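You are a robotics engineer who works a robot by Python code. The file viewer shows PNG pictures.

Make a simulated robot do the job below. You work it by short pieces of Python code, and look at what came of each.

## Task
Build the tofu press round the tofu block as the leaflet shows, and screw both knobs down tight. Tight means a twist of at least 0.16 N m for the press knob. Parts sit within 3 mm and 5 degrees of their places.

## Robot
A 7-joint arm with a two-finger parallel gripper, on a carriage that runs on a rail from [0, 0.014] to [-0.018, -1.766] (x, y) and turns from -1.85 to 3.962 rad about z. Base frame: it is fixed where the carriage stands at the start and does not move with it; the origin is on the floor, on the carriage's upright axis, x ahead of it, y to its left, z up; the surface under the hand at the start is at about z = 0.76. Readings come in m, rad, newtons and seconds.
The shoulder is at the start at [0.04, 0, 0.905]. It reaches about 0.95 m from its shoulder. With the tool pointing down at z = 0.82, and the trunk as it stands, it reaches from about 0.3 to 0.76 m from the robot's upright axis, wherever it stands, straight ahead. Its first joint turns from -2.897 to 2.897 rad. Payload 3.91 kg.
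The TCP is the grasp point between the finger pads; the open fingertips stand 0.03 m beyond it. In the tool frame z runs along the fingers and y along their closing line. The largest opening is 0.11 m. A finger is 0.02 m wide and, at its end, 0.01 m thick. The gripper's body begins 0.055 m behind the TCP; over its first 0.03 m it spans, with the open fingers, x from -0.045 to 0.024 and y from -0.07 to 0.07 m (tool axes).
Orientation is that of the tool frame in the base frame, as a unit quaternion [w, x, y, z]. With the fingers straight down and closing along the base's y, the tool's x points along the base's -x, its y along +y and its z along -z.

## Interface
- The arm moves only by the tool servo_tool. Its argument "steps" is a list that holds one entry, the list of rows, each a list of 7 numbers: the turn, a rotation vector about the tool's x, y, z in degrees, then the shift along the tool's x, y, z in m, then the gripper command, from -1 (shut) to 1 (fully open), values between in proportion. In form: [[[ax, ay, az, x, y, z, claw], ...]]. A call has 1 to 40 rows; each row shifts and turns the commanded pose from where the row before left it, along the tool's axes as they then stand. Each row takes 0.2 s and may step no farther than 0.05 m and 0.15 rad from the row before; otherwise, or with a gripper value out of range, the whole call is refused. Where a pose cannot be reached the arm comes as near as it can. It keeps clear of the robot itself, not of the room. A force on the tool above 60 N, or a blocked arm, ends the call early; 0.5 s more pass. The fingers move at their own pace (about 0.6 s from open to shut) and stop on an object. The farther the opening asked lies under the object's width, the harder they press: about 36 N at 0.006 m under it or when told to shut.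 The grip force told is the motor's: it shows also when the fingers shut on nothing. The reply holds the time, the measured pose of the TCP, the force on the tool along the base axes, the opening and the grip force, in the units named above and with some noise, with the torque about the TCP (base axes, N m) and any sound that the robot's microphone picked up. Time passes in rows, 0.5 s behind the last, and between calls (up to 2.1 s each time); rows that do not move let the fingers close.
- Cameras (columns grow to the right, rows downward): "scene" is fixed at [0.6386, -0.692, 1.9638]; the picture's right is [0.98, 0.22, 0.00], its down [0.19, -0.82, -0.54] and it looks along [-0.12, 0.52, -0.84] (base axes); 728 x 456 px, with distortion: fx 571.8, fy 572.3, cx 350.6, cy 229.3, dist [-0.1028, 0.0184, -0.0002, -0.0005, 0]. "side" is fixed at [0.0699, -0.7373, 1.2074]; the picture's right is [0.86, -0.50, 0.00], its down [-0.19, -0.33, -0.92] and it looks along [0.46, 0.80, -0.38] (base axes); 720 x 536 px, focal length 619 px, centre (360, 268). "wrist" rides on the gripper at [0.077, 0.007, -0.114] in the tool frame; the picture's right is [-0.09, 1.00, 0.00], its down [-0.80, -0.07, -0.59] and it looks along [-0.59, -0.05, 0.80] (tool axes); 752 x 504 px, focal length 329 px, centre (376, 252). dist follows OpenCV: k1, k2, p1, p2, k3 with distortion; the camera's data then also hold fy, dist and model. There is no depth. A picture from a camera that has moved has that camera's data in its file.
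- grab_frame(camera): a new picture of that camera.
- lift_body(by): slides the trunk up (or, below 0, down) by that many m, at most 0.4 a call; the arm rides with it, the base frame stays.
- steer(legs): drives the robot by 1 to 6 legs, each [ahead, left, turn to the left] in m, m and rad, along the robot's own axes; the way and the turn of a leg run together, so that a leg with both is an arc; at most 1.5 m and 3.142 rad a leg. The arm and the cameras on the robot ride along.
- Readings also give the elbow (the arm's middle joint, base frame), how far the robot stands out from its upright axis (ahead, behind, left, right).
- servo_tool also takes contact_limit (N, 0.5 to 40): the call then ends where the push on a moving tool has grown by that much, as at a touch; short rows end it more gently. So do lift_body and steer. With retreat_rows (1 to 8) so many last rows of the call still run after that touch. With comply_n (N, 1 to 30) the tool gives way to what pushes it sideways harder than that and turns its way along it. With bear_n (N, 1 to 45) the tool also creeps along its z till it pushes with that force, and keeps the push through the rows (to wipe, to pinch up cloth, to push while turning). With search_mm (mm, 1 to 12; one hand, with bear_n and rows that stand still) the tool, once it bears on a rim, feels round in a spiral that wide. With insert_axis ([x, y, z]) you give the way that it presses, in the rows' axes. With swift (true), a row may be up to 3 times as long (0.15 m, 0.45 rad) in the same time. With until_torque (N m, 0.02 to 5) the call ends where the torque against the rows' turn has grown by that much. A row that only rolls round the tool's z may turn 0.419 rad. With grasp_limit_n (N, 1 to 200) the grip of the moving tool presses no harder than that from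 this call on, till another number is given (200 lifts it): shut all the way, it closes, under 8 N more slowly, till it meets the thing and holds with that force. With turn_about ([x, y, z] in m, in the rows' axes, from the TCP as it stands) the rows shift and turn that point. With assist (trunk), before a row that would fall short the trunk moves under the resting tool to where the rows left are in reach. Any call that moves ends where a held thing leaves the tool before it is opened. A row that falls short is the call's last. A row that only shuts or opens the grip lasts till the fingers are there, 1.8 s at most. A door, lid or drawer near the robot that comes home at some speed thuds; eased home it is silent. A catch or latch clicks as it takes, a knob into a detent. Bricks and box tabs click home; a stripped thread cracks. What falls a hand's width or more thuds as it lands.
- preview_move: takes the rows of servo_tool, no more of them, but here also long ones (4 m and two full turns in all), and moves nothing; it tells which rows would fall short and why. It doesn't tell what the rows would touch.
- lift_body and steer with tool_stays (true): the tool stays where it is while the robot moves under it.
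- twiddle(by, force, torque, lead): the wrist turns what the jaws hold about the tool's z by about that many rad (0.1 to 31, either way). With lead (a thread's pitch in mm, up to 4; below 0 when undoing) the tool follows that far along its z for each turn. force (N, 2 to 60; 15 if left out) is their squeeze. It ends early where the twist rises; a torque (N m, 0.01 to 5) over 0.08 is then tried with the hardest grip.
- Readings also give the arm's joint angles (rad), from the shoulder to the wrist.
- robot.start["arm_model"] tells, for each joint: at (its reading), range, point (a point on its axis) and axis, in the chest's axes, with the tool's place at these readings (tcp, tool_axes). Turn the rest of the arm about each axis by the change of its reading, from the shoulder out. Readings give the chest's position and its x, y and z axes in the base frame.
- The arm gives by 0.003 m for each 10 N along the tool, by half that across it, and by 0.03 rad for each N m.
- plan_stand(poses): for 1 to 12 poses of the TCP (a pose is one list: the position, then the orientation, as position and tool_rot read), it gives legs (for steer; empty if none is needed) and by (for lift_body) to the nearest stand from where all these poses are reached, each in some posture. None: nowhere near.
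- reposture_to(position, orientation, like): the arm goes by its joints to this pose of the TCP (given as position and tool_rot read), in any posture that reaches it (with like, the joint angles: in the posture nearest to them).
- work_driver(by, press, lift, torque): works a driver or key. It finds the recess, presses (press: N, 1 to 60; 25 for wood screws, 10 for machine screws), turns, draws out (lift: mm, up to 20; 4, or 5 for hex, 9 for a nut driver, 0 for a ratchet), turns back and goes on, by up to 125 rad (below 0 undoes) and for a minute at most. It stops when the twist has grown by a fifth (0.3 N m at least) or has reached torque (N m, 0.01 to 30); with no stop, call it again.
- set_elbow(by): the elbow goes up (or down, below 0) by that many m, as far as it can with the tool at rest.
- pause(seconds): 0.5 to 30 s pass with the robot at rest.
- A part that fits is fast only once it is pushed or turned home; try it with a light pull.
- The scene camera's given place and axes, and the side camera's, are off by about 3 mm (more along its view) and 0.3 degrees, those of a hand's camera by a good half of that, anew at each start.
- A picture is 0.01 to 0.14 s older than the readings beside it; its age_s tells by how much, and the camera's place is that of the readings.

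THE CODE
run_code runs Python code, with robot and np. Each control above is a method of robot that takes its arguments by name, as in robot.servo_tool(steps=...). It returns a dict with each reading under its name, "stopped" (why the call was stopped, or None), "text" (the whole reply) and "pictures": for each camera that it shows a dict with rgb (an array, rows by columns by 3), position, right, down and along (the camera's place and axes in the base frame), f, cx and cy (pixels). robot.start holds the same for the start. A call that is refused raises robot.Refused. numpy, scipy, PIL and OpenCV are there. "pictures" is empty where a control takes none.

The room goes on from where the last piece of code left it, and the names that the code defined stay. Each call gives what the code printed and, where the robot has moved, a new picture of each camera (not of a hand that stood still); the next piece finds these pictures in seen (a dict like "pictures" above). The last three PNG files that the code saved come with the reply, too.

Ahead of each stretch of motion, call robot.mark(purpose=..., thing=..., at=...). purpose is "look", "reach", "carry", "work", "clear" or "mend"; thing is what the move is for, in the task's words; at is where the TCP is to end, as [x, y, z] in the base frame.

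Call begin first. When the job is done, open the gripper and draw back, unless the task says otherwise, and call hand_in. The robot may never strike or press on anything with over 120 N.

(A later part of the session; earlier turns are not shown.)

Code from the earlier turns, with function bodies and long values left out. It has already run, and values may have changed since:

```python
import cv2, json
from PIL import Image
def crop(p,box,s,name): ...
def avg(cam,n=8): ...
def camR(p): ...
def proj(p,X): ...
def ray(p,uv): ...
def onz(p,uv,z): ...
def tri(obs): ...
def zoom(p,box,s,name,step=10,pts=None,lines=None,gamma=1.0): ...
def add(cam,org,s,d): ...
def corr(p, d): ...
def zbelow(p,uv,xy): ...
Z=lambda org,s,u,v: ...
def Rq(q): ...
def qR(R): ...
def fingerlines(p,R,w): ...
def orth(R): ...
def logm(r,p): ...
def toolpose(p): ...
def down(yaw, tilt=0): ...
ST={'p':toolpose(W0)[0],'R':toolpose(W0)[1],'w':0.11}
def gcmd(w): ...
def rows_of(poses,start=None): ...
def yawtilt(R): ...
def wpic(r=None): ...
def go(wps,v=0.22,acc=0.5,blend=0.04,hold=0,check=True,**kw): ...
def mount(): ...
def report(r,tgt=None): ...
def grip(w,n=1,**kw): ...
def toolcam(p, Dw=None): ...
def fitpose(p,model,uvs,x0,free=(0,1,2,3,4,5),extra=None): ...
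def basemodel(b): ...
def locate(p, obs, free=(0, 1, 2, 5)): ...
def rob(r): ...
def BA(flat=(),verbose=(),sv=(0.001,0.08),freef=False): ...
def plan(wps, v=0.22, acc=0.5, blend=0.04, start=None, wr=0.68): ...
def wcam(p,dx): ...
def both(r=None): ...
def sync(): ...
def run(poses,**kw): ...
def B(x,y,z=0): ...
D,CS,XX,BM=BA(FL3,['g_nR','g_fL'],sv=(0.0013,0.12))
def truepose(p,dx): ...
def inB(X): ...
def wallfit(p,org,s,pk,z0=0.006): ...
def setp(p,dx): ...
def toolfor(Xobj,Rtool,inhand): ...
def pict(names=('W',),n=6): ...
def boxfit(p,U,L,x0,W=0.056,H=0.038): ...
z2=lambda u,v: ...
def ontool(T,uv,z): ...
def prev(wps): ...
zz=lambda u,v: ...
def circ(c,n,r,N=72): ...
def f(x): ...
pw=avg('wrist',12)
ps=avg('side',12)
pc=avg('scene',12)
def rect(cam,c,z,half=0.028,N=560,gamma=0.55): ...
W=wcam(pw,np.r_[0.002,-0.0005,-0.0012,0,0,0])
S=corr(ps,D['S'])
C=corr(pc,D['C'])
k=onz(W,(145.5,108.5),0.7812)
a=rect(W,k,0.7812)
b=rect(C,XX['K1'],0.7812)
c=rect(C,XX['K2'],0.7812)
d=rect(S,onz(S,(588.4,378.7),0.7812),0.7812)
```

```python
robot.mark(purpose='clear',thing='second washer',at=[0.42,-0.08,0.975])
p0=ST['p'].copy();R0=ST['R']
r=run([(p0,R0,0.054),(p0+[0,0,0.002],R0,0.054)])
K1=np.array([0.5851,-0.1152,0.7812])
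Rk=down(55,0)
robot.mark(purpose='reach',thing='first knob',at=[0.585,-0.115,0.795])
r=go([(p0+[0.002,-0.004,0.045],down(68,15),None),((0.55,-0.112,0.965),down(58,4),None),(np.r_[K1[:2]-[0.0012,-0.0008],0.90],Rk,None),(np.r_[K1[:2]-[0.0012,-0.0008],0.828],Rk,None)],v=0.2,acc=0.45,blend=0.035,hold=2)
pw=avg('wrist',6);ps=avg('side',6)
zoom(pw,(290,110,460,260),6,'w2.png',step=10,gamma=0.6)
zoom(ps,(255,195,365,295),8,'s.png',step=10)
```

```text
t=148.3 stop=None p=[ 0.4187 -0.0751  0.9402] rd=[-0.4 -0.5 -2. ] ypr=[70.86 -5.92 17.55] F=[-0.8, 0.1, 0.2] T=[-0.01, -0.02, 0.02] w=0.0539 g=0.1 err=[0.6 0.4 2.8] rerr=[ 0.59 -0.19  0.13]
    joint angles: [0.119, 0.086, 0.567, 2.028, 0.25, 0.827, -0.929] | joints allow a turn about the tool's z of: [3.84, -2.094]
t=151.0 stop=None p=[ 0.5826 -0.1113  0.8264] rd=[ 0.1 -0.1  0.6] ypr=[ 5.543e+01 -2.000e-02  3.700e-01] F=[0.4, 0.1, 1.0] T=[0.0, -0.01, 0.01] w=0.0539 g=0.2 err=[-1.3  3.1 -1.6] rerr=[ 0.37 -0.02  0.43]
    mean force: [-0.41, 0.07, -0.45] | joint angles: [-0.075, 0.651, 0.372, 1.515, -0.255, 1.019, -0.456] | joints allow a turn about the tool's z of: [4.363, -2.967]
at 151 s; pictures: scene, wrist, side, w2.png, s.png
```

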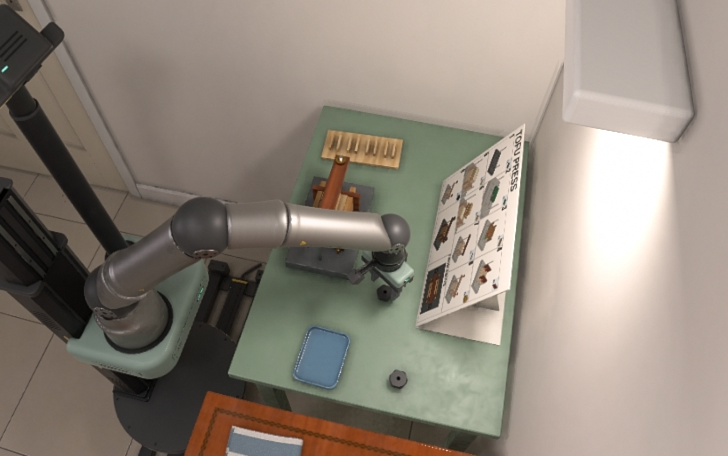

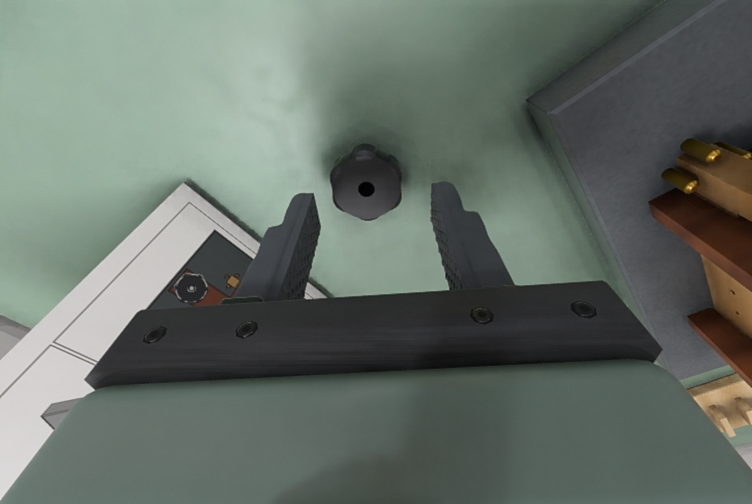

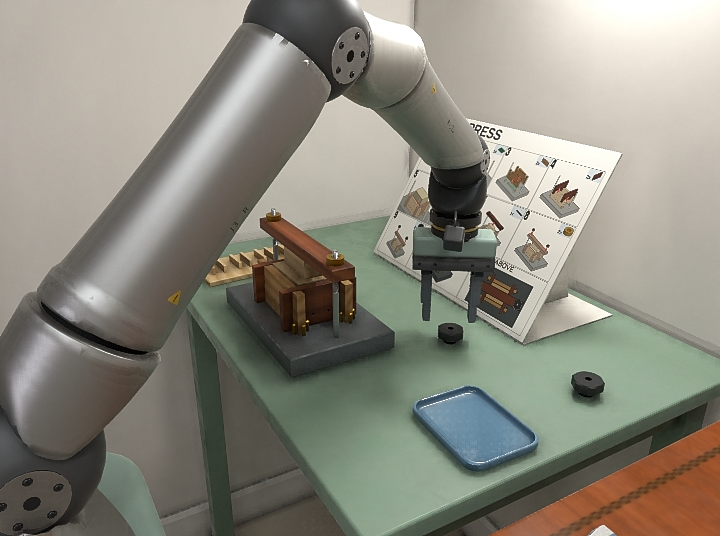

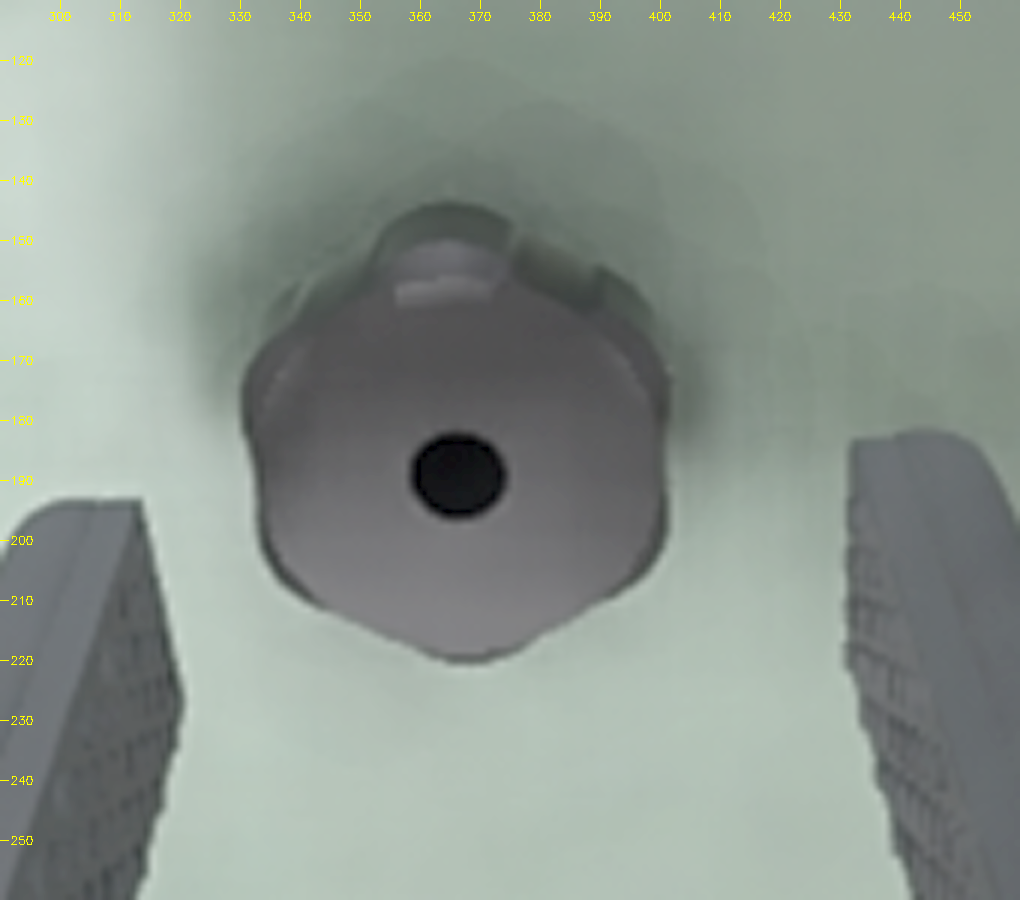

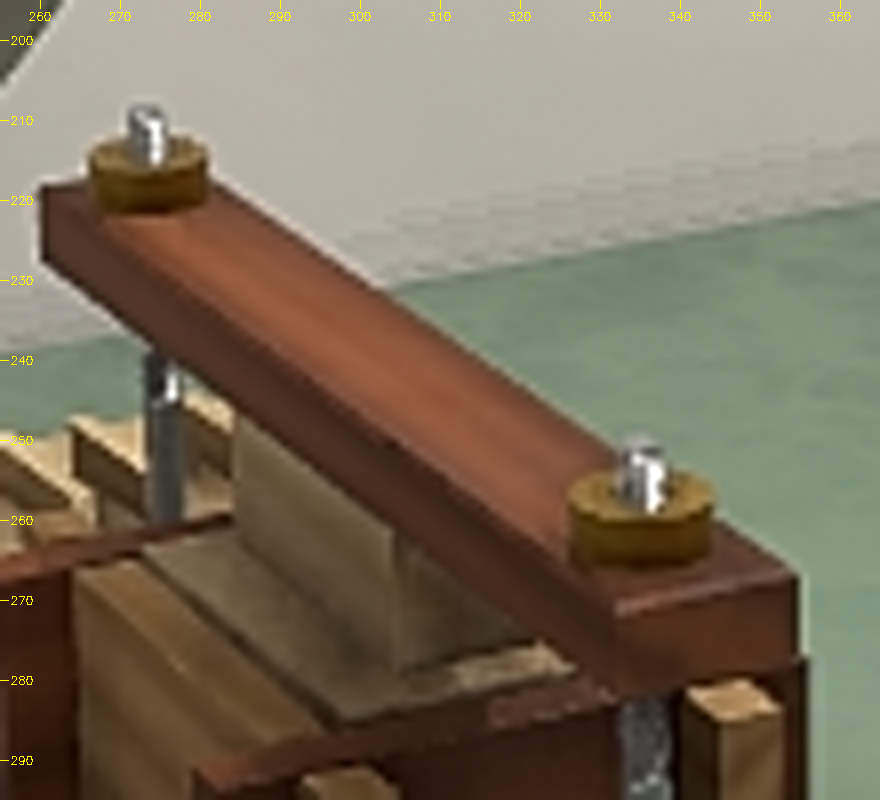

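```python
tp,tR=toolpose(pw)
dx=locate(pw,[(K1,(366.5,189.2)),(K1,(366.5,189.2)),(XX['b_nR'],(529.5,101.5))])
W=wcam(pw,dx);T=toolcam(pw)
print(proj(W,[XX['b_nR'],XX['g_nRe'],XX['g_nRo'],B(.0577,-.059,.059),B(.0577,-.0472,.059)]).round(1))
for dz in (0,-0.0012):
    W0=wcam(pw,np.r_[0,0,dz,0,0,0]);k=onz(W0,(366.5,189.2),0.7812);print(dz,(k-tp).round(4),tR.inv().apply(k-tp-[0,0,dz]).round(4))
Image.fromarray(rect(W,onz(W,(366.5,189.2),0.7812),0.7812,N=800)).save('k.png')
zoom(W,(500,70,750,260),4,'w.png',pts=[XX['b_nR'],XX['g_nRe'],XX['g_nRo'],B(.0577,-.059,.059),B(.0577,-.0472,.059)],gamma=0.7)
```

```text
locate d= [-4.4 -4.8 13.1] [-0.02  0.09 -5.36] rms 0.44 -> [ 0.5782 -0.1162  0.8395] [5.008e+01 4.000e-02 3.500e-01]
[[530.1 102.2]
 [691.6 127.9]
 [674.1 158.9]
 [736.  242.2]
 [742.9 260.1]]
0 [ 0.0025 -0.0028 -0.0452] [ 0.0011 -0.0038  0.0452]
-0.0012 [ 0.0021 -0.0032 -0.0452] [ 0.0017 -0.0037  0.044 ]
at 151 s; pictures: k.png, w.png
```

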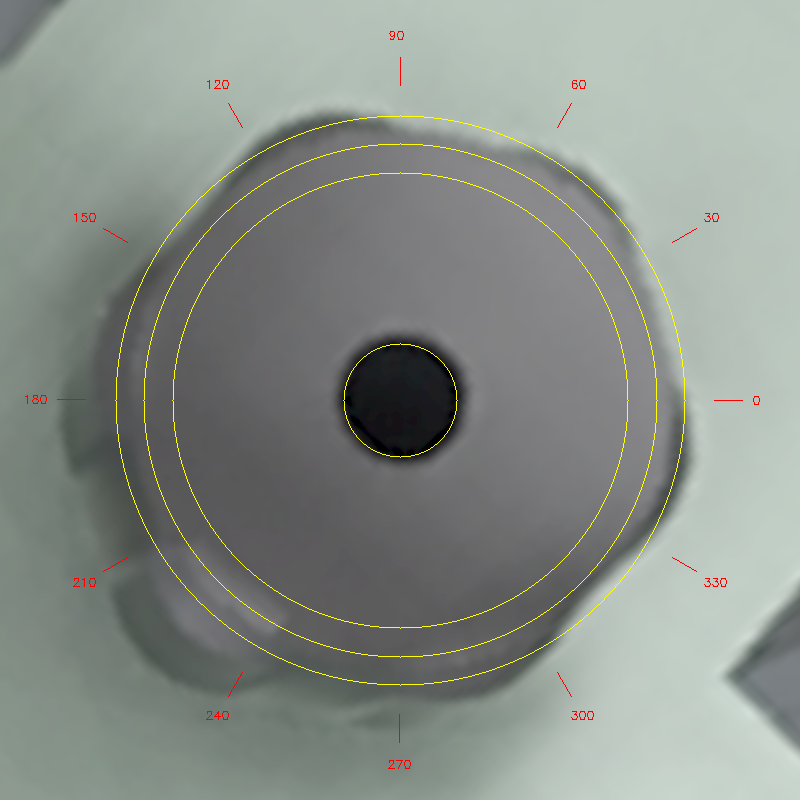

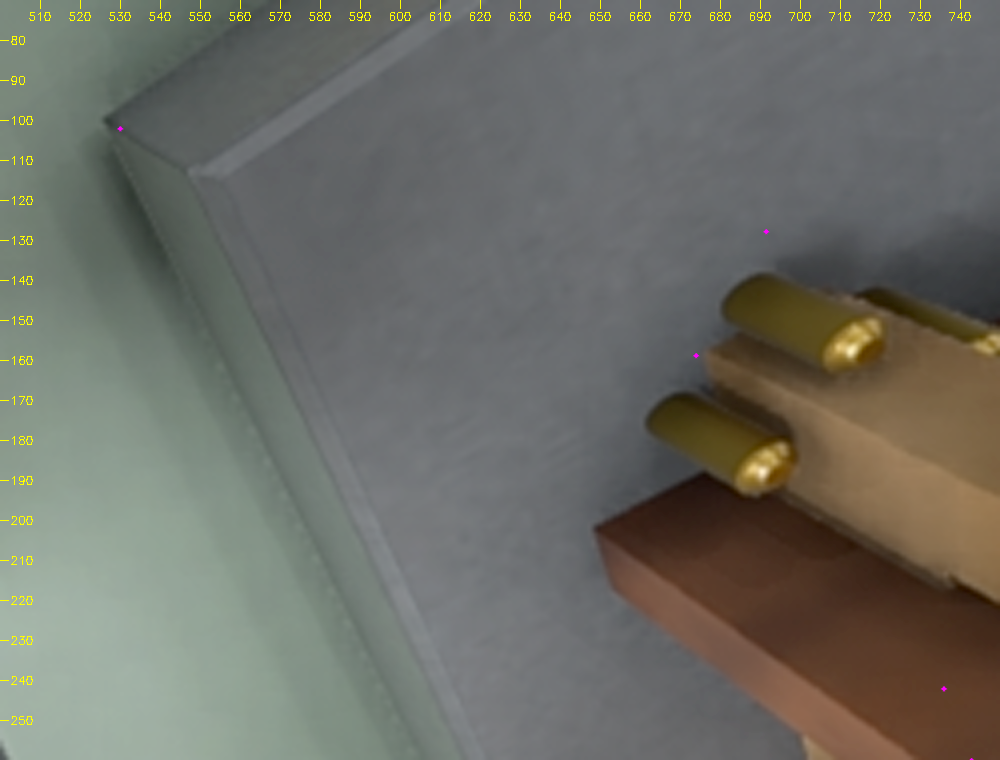

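```python
dx=locate(pw,[(K1,(366.5,189.2)),(K1,(366.5,189.2)),(XX['g_nRe'],(716,156.5)),(XX['g_nRo'],(693.5,188.5))])
W=wcam(pw,dx);tp,tR=truepose(pw,dx)
k=onz(W,(366.5,189.2),0.7812);print(k.round(4),tR.inv().apply(k-tp).round(4))
print(proj(W,[XX['b_nR'],XX['b_nR']-[0,0,0.0316]]).round(1))
# finger midline check
T=toolcam(pw)
print(ontool(T,(313.5,193),0.030).round(4),ontool(T,(431.8,183),0.030).round(4))
```

```text
locate d= [-0.  -1.  -0.3] [-0.03 -0.06  0.16] rms 0.43 -> [ 0.5825 -0.1123  0.8261] [55.6  -0.08  0.34]
[ 0.585  -0.1153  0.7812] [ 0.0013 -0.0038  0.0449]
[[552.8 112.8]
 [525.1  96.1]]
[ 0.0087 -0.0277  0.03  ] [0.0088 0.0275 0.03  ]
at 151 s; pictures: none, as the robot has not moved
```

```python
setp(pw,dx)
pg=np.r_[k[:2],0.7955]
r=go([(np.r_[k[:2],0.815],Rk,None),(pg,Rk,None)],v=0.08,acc=0.3,blend=0.01,hold=2)
pw=avg('wrist',6)
zoom(pw,(290,150,460,300),6,'w2.png',step=10,gamma=0.6)
```

```text
t=152.3 stop=None p=[ 0.5857 -0.1157  0.7974] rd=[-0.3  0.4 -0.7] ypr=[ 5.468e+01 -2.000e-02 -1.500e-01] F=[-1.0, 0.2, 0.2] T=[0.01, 0.02, 0.01] w=0.0539 g=0.0 err=[ 0.6 -0.5  1.9] rerr=[-0.15 -0.02 -0.32]
    mean force: [0.32, 0.2, -0.34] | joint angles: [-0.086, 0.693, 0.349, 1.531, -0.274, 0.965, -0.433] | joints allow a turn about the tool's z of: [4.363, -2.967]
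at 152 s; pictures: scene, wrist, side, w2.png
```

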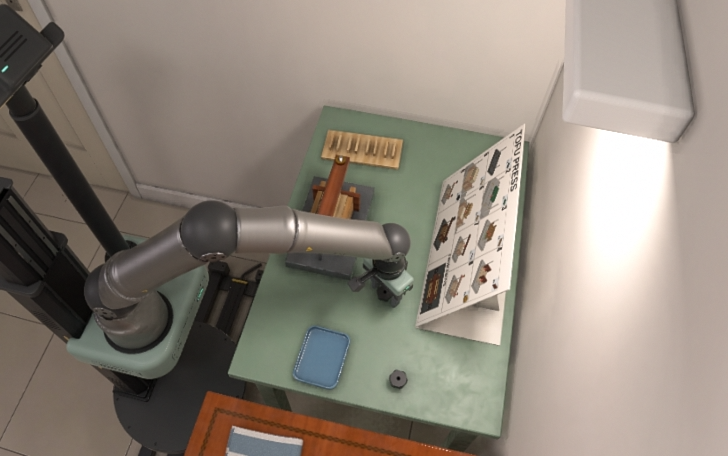

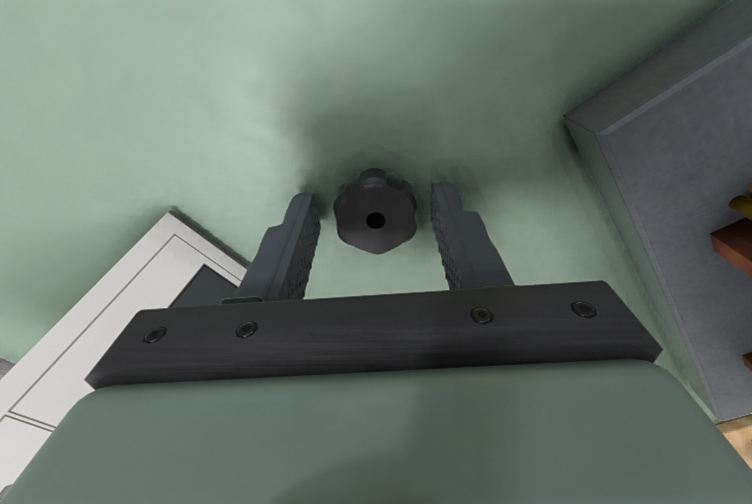

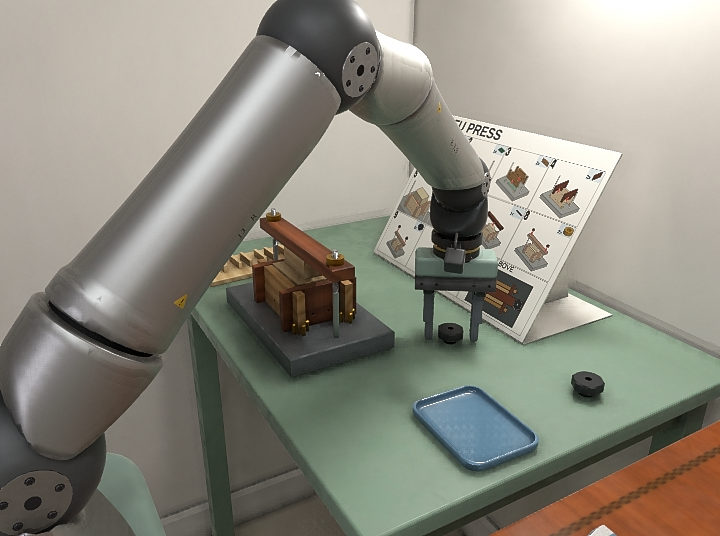

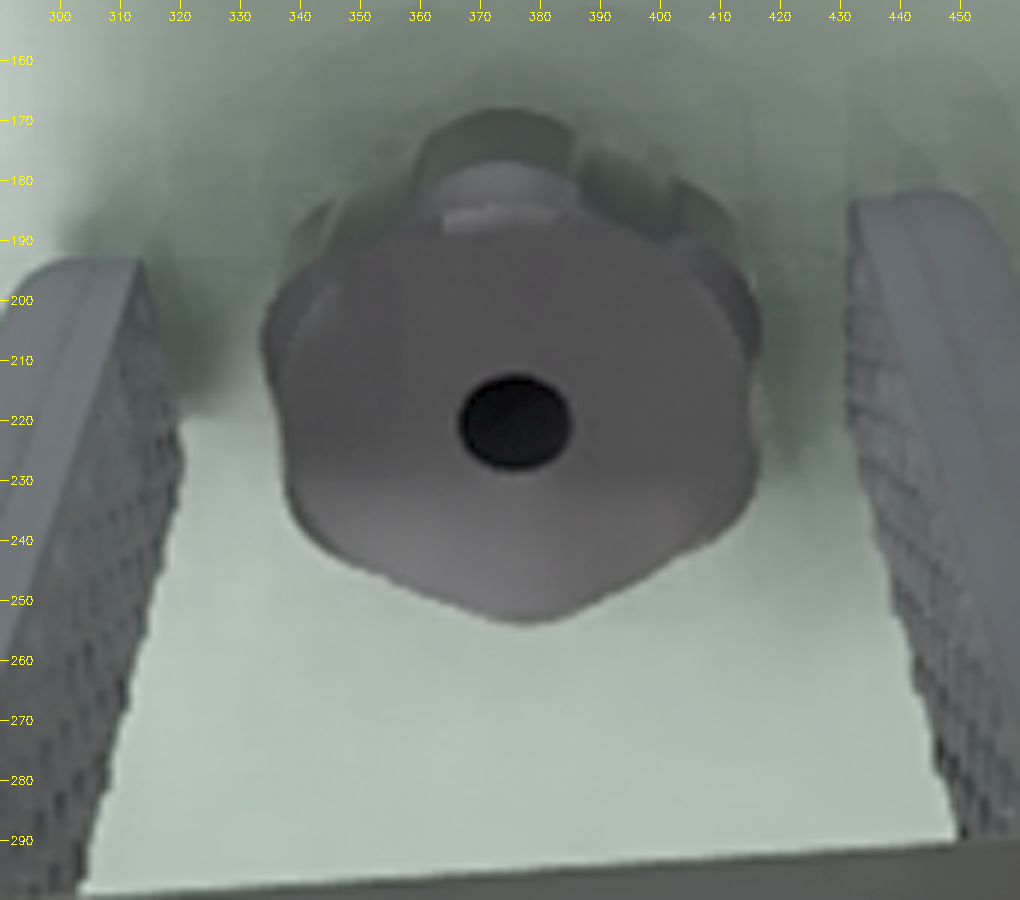

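```python
T=toolcam(pw)
for z in (0.014,0.015,0.016,0.017): print(z,(ontool(T,(375.8,220.5),z)*1000).round(2), np.linalg.norm(ontool(T,(336.7,222),z)-ontool(T,(415.3,218),z)).round(4))
dx=locate(pw,[(K1,(375.8,220.5)),(K1,(375.8,220.5))])
Image.fromarray(rect(wcam(pw,dx),K1,0.7812,N=800)).save('k.png')
```

```text
0.014 [ 0.76  0.94 14.  ] 0.0345
0.015 [ 0.16  0.88 15.  ] 0.0348
0.016 [-0.44  0.83 16.  ] 0.0351
0.017 [-1.04  0.78 17.  ] 0.0354
locate d= [-0.1 -0.3 -0.2] [-0.  0.  0.] rms 0.0 -> [ 0.5855 -0.116   0.7972] [ 5.468e+01 -2.000e-02 -1.500e-01]
at 152 s; pictures: k.png
```

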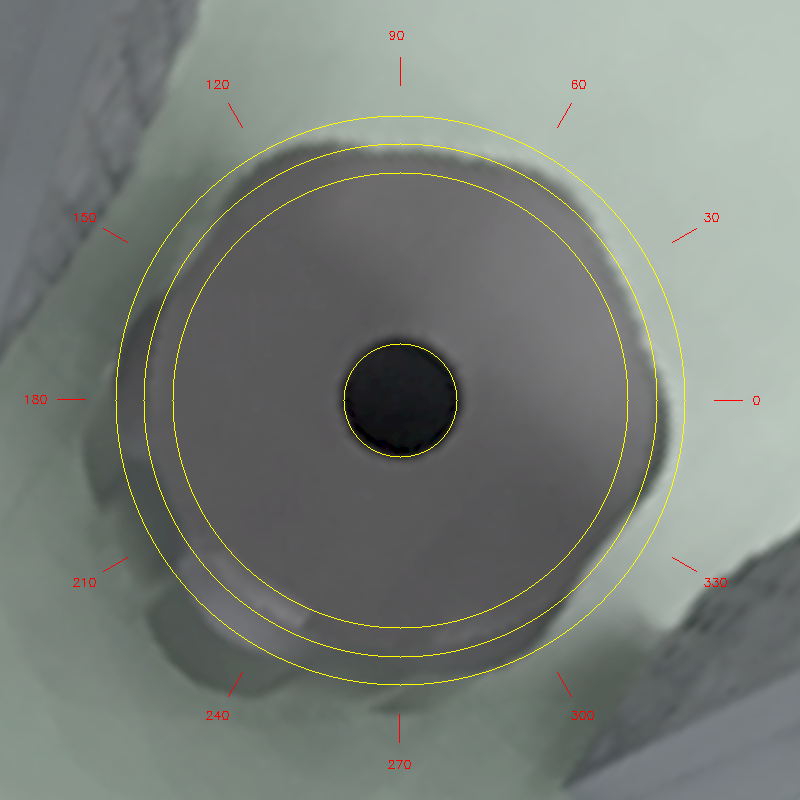

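```python
setp(pw,dx)
r=grip(0.0,grasp_limit_n=30)
robot.mark(purpose='carry',thing='first knob',at=[0.4234,0.1386,0.954])
p0=ST['p'].copy()
r=go([(p0+[0,0,0.03],ST['R'],None)],v=0.1,acc=0.4,hold=0)
pw=avg('wrist',6);ps=avg('side',6)
zoom(pw,(290,150,460,300),6,'w2.png',step=10,gamma=0.6)
zoom(ps,(415,270,490,345),11,'s.png',step=5,gamma=0.6)
```

```text
t=153.4 stop=None p=[ 0.5857 -0.1157  0.7974] rd=[-0.3  0.5 -0.7] ypr=[ 5.468e+01 -3.000e-02 -1.500e-01] F=[0.2, -0.3, 0.0] T=[0.02, 0.01, 0.0] w=0.0353 g=28.6 err=[0.2 0.3 0.2] rerr=[ 0.   -0.01 -0.01]
    mean force: [0.01, 0.22, 0.07] | joint angles: [-0.086, 0.693, 0.349, 1.531, -0.274, 0.965, -0.433] | joints allow a turn about the tool's z of: [4.363, -2.967]
t=154.4 stop=None p=[ 0.5848 -0.1171  0.8283] rd=[1.  0.4 0.6] ypr=[54.71 -0.14 -0.2 ] F=[-0.4, -0.5, 0.5] T=[0.04, -0.01, 0.01] w=0.0352 g=28.5 err=[-0.7 -1.1  1.1] rerr=[-0.05 -0.12  0.02]
    joint angles: [-0.077, 0.648, 0.361, 1.51, -0.257, 1.028, -0.449] | joints allow a turn about the tool's z of: [4.363, -2.967]
at 154 s; pictures: scene, wrist, side, w2.png, s.png
```

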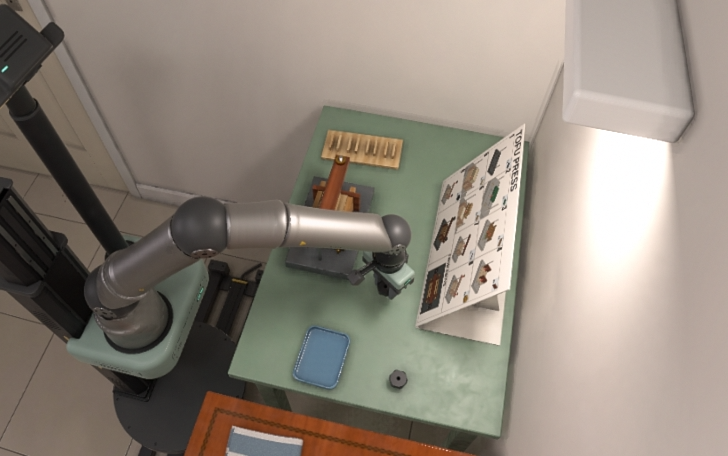

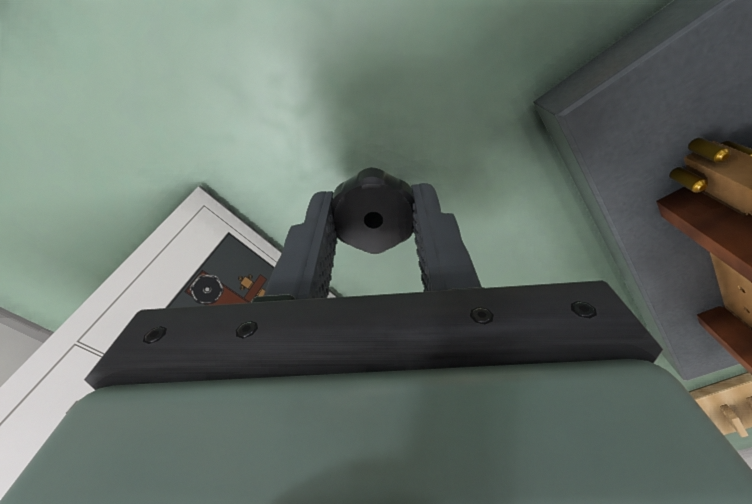

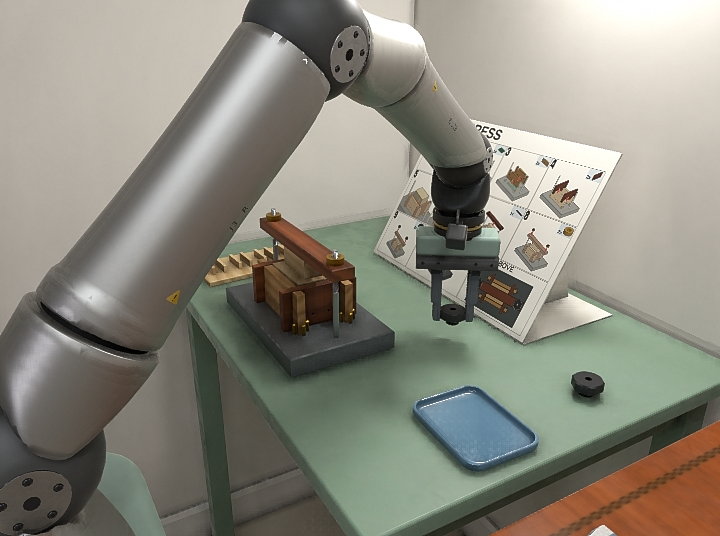

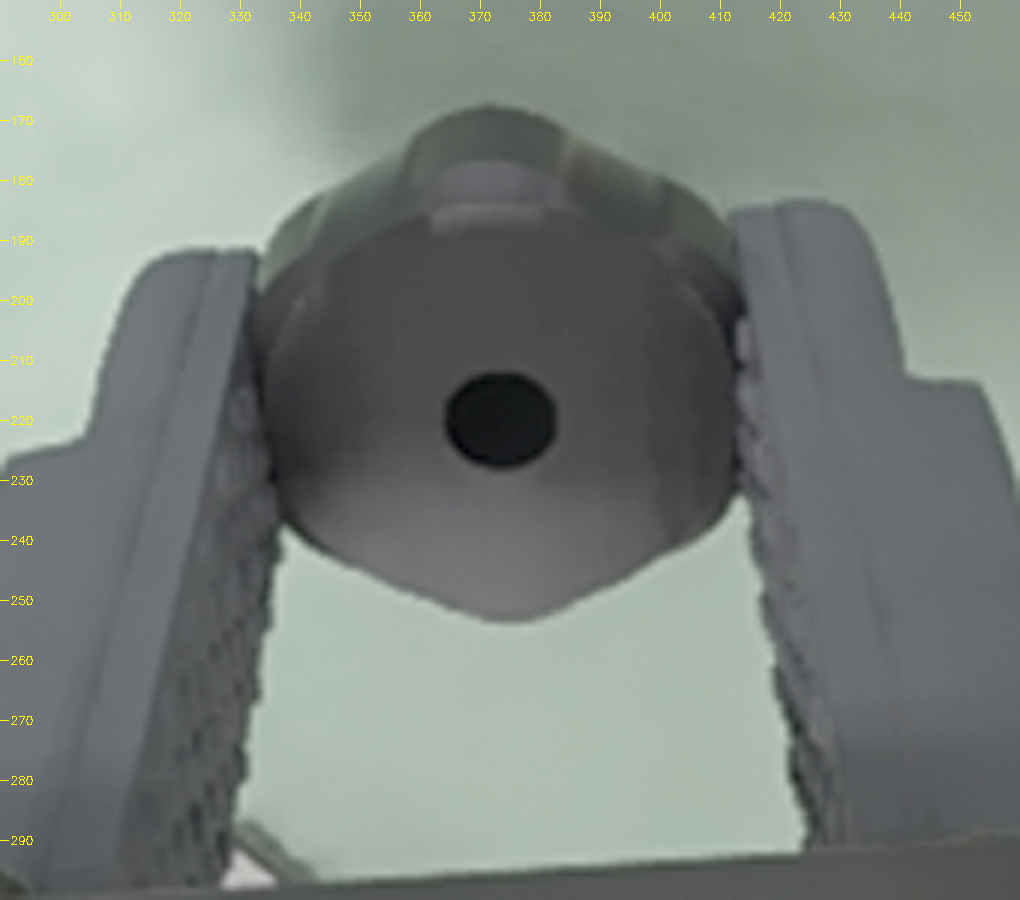

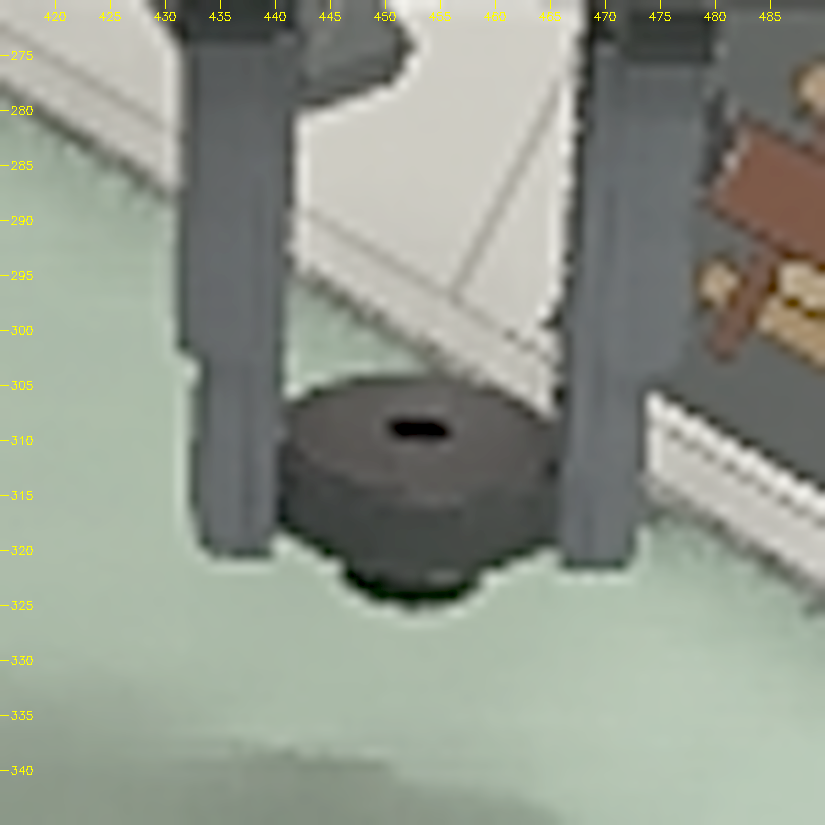

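```python
T=toolcam(pw);print((ontool(T,(373.4,220.0),0.016)*1000).round(2))
sync()
Rf=down(185,0)
hov=np.r_[XX['pf_t'][:2]-[0.001,-0.001],0.9192+0.0372+0.055]
wps=[((0.57,-0.085,0.93),down(85,0),None),((0.52,0.04,1.02),down(135,0),None),(hov,Rf,None)]
poses=plan(wps,0.22,0.45,0.08);print(len(poses));print(robot.preview_move(steps=[rows_of(poses)])['text'])
```

```text
[-0.09 -0.21 16.  ]
20
every row is in reach
at 154 s; pictures: scene, wrist, side
```

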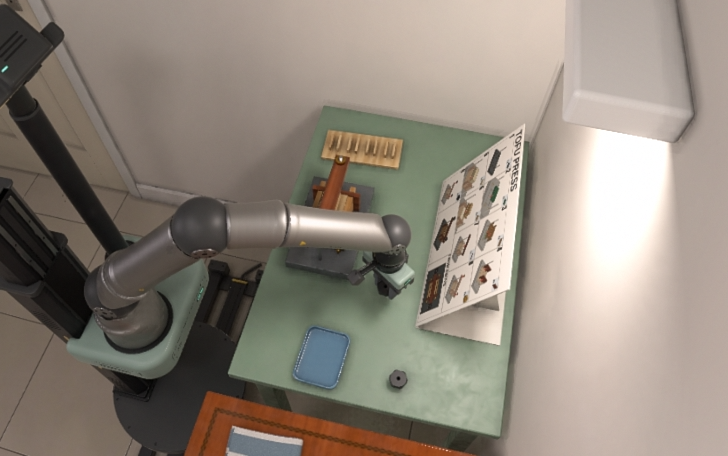

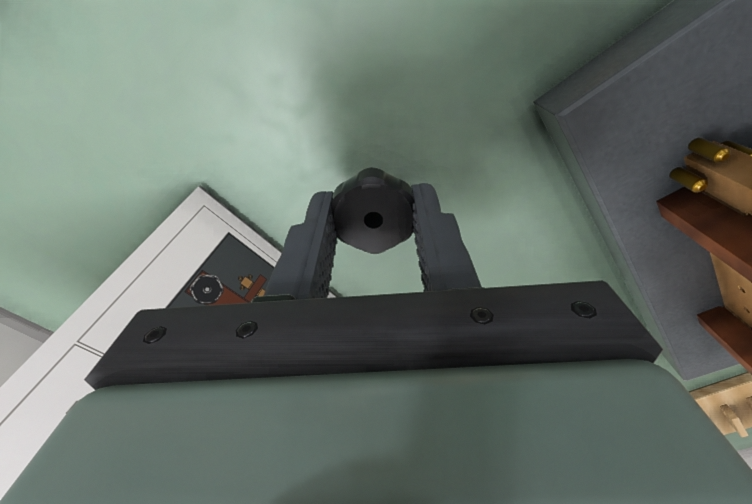

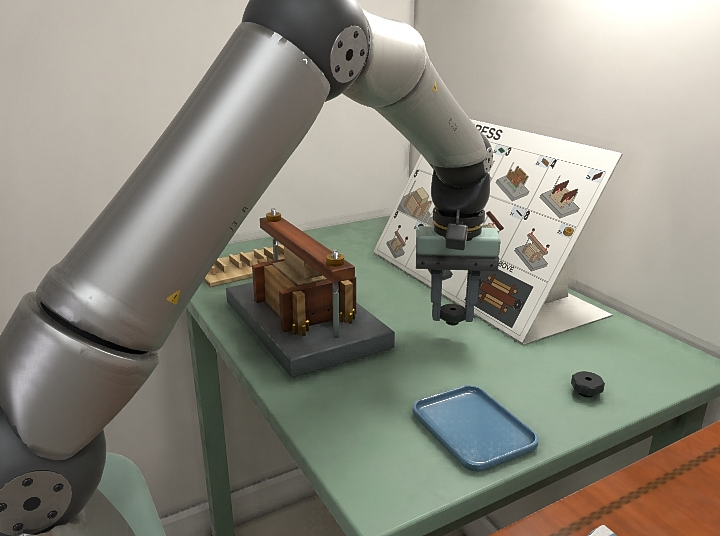

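```python
r=go(wps,v=0.22,acc=0.45,blend=0.08,hold=2)
pw=avg('wrist',8);ps=avg('side',8)
W=wcam(pw,np.r_[0.001,-0.001,-0.0005,0,0,0])
refs={'pf_t':XX['pf_t'],'pf_b':XX['pf_b'],'fd_R_o':B(.0575,.0589,.059),'fd_R_i':B(.0575,.047,.059),'fd_L_o':B(-.0575,.0589,.059),'lR_o':B(.043,.0749,.059),'lR_i':B(.031,.0749,.059),'nd_R_o':B(.0577,-.059,.059),'nd_R_i':B(.0577,-.0472,.059),'pn_t':XX['pn_t'],'g_fRe':XX['g_fRe'],'g_fRo':XX['g_fRo'],'g_fRi':XX['g_fRi'],'g_nRo':XX['g_nRo']}
for k_,v in refs.items(): print(k_,proj(W,[v])[0].round(1))
zoom(W,(290,20,490,240),5,'w.png',pts=list(refs.values()),gamma=0.8)
zoom(ps,(245,140,305,230),10,'s.png',step=5,gamma=0.7)
```

```text
t=158.9 stop=None p=[0.4252 0.1384 1.0121] rd=[ 0.2  2.3 -0.9] ypr=[-175.14    0.26    0.39] F=[0.1, 0.3, -0.3] T=[0.05, -0.02, 0.02] w=0.0352 g=28.1 err=[ 2.8 -1.1  0.7] rerr=[ 0.39  0.26 -0.13]
    mean force: [0.2, 0.22, -0.12] | joint angles: [-0.342, 0.665, 0.922, 1.152, -0.506, 1.545, -2.068] | joints allow a turn about the tool's z of: [5.411, -1.047]
pf_t [373.6 161. ]
pf_b [375.2 110.1]
fd_R_o [440.8  45.1]
fd_R_i [457.8  45.3]
fd_L_o [424.8 194.2]
lR_o [416.2  68.4]
lR_i [414.9  86.6]
nd_R_o [609.6  46.5]
nd_R_i [592.7  46.4]
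pn_t [702.8 164.5]
g_fRe [406.8  68.7]
g_fRo [419.2  55.7]
g_fRi [417.3  81.4]
g_nRo [585.3  57.5]
at 159 s; pictures: scene, wrist, side, w.png, s.png
```

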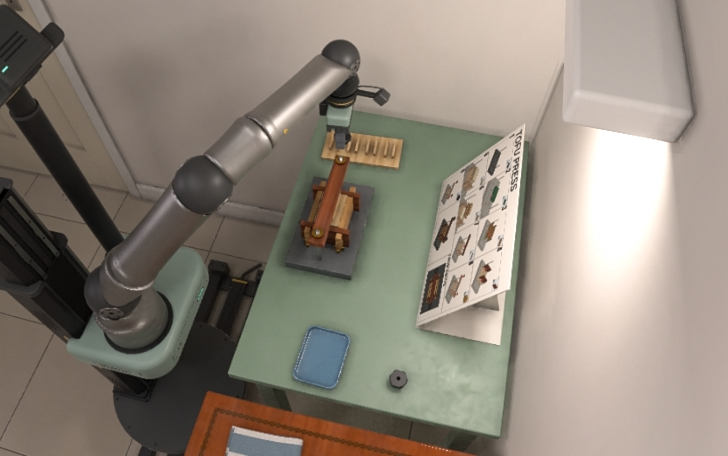

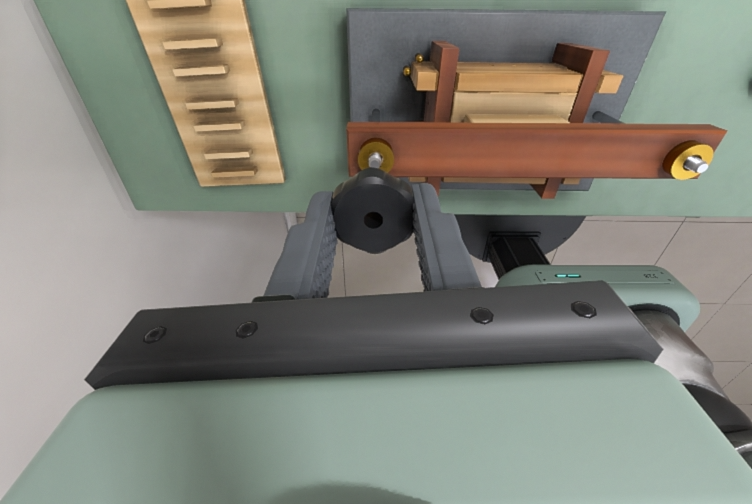

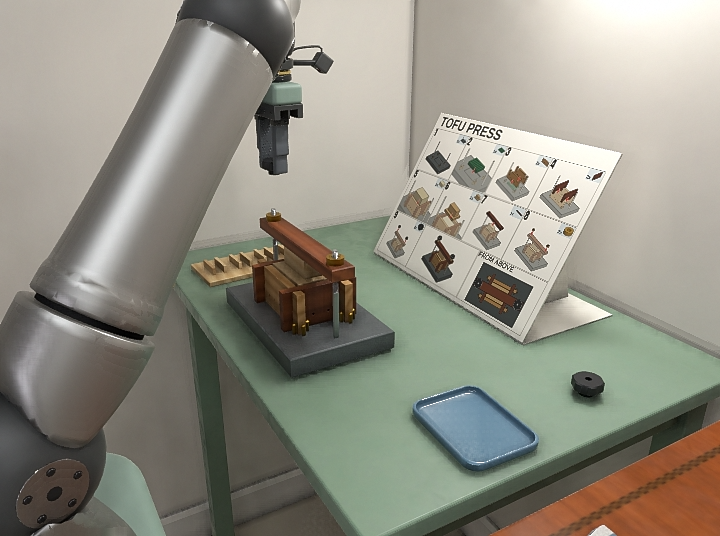

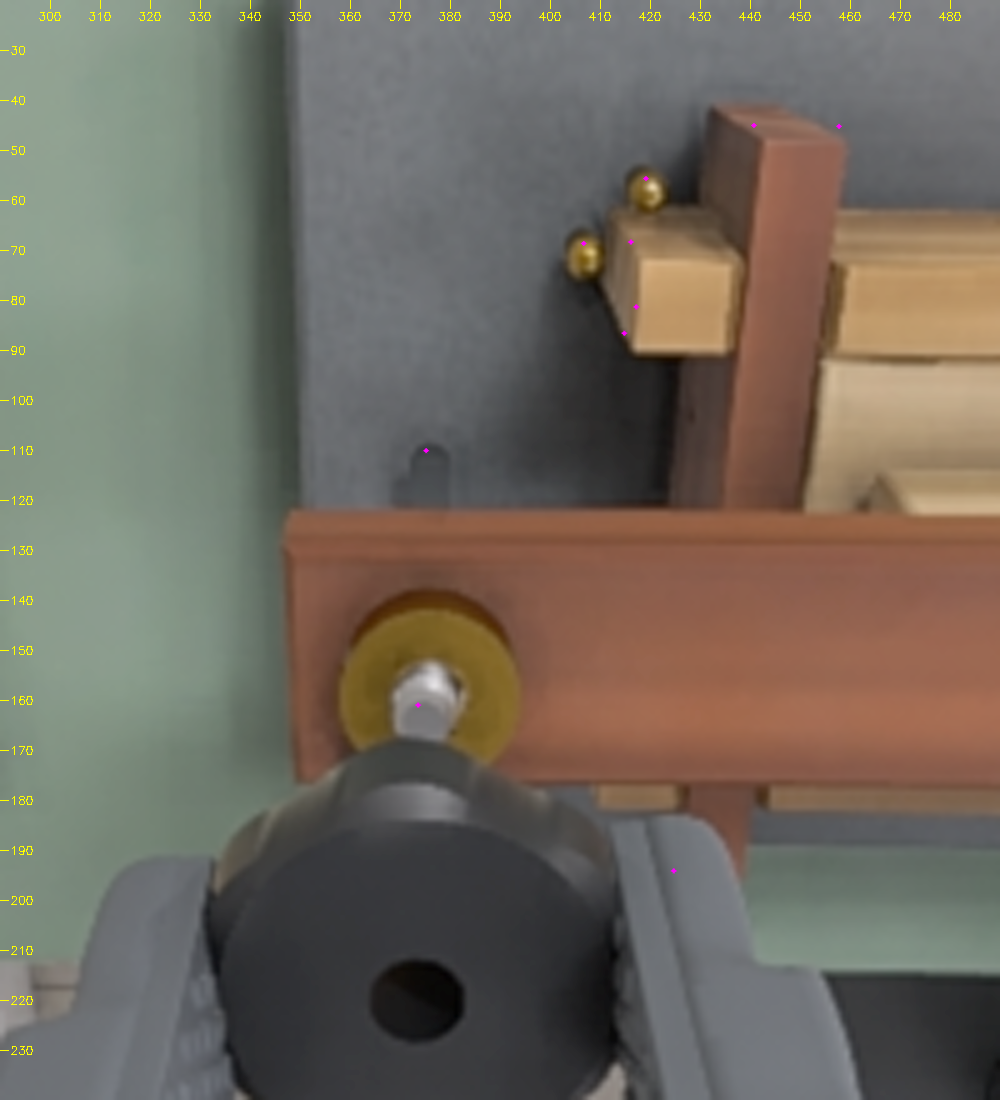

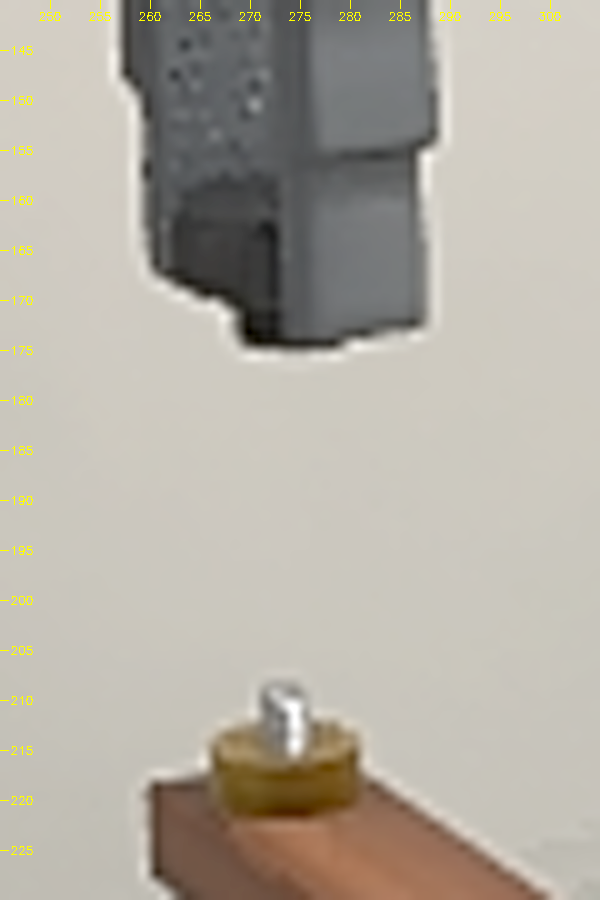

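```python
zoom(pw,(350,100,400,180),12,'w.png',step=5,gamma=0.8)
zoom(pw,(570,30,740,200),6,'w2.png',step=10,gamma=0.8)
zoom(pw,(395,35,470,100),13,'w3.png',step=5,gamma=0.8)
```

```text
at 159 s; pictures: w.png, w2.png, w3.png
```

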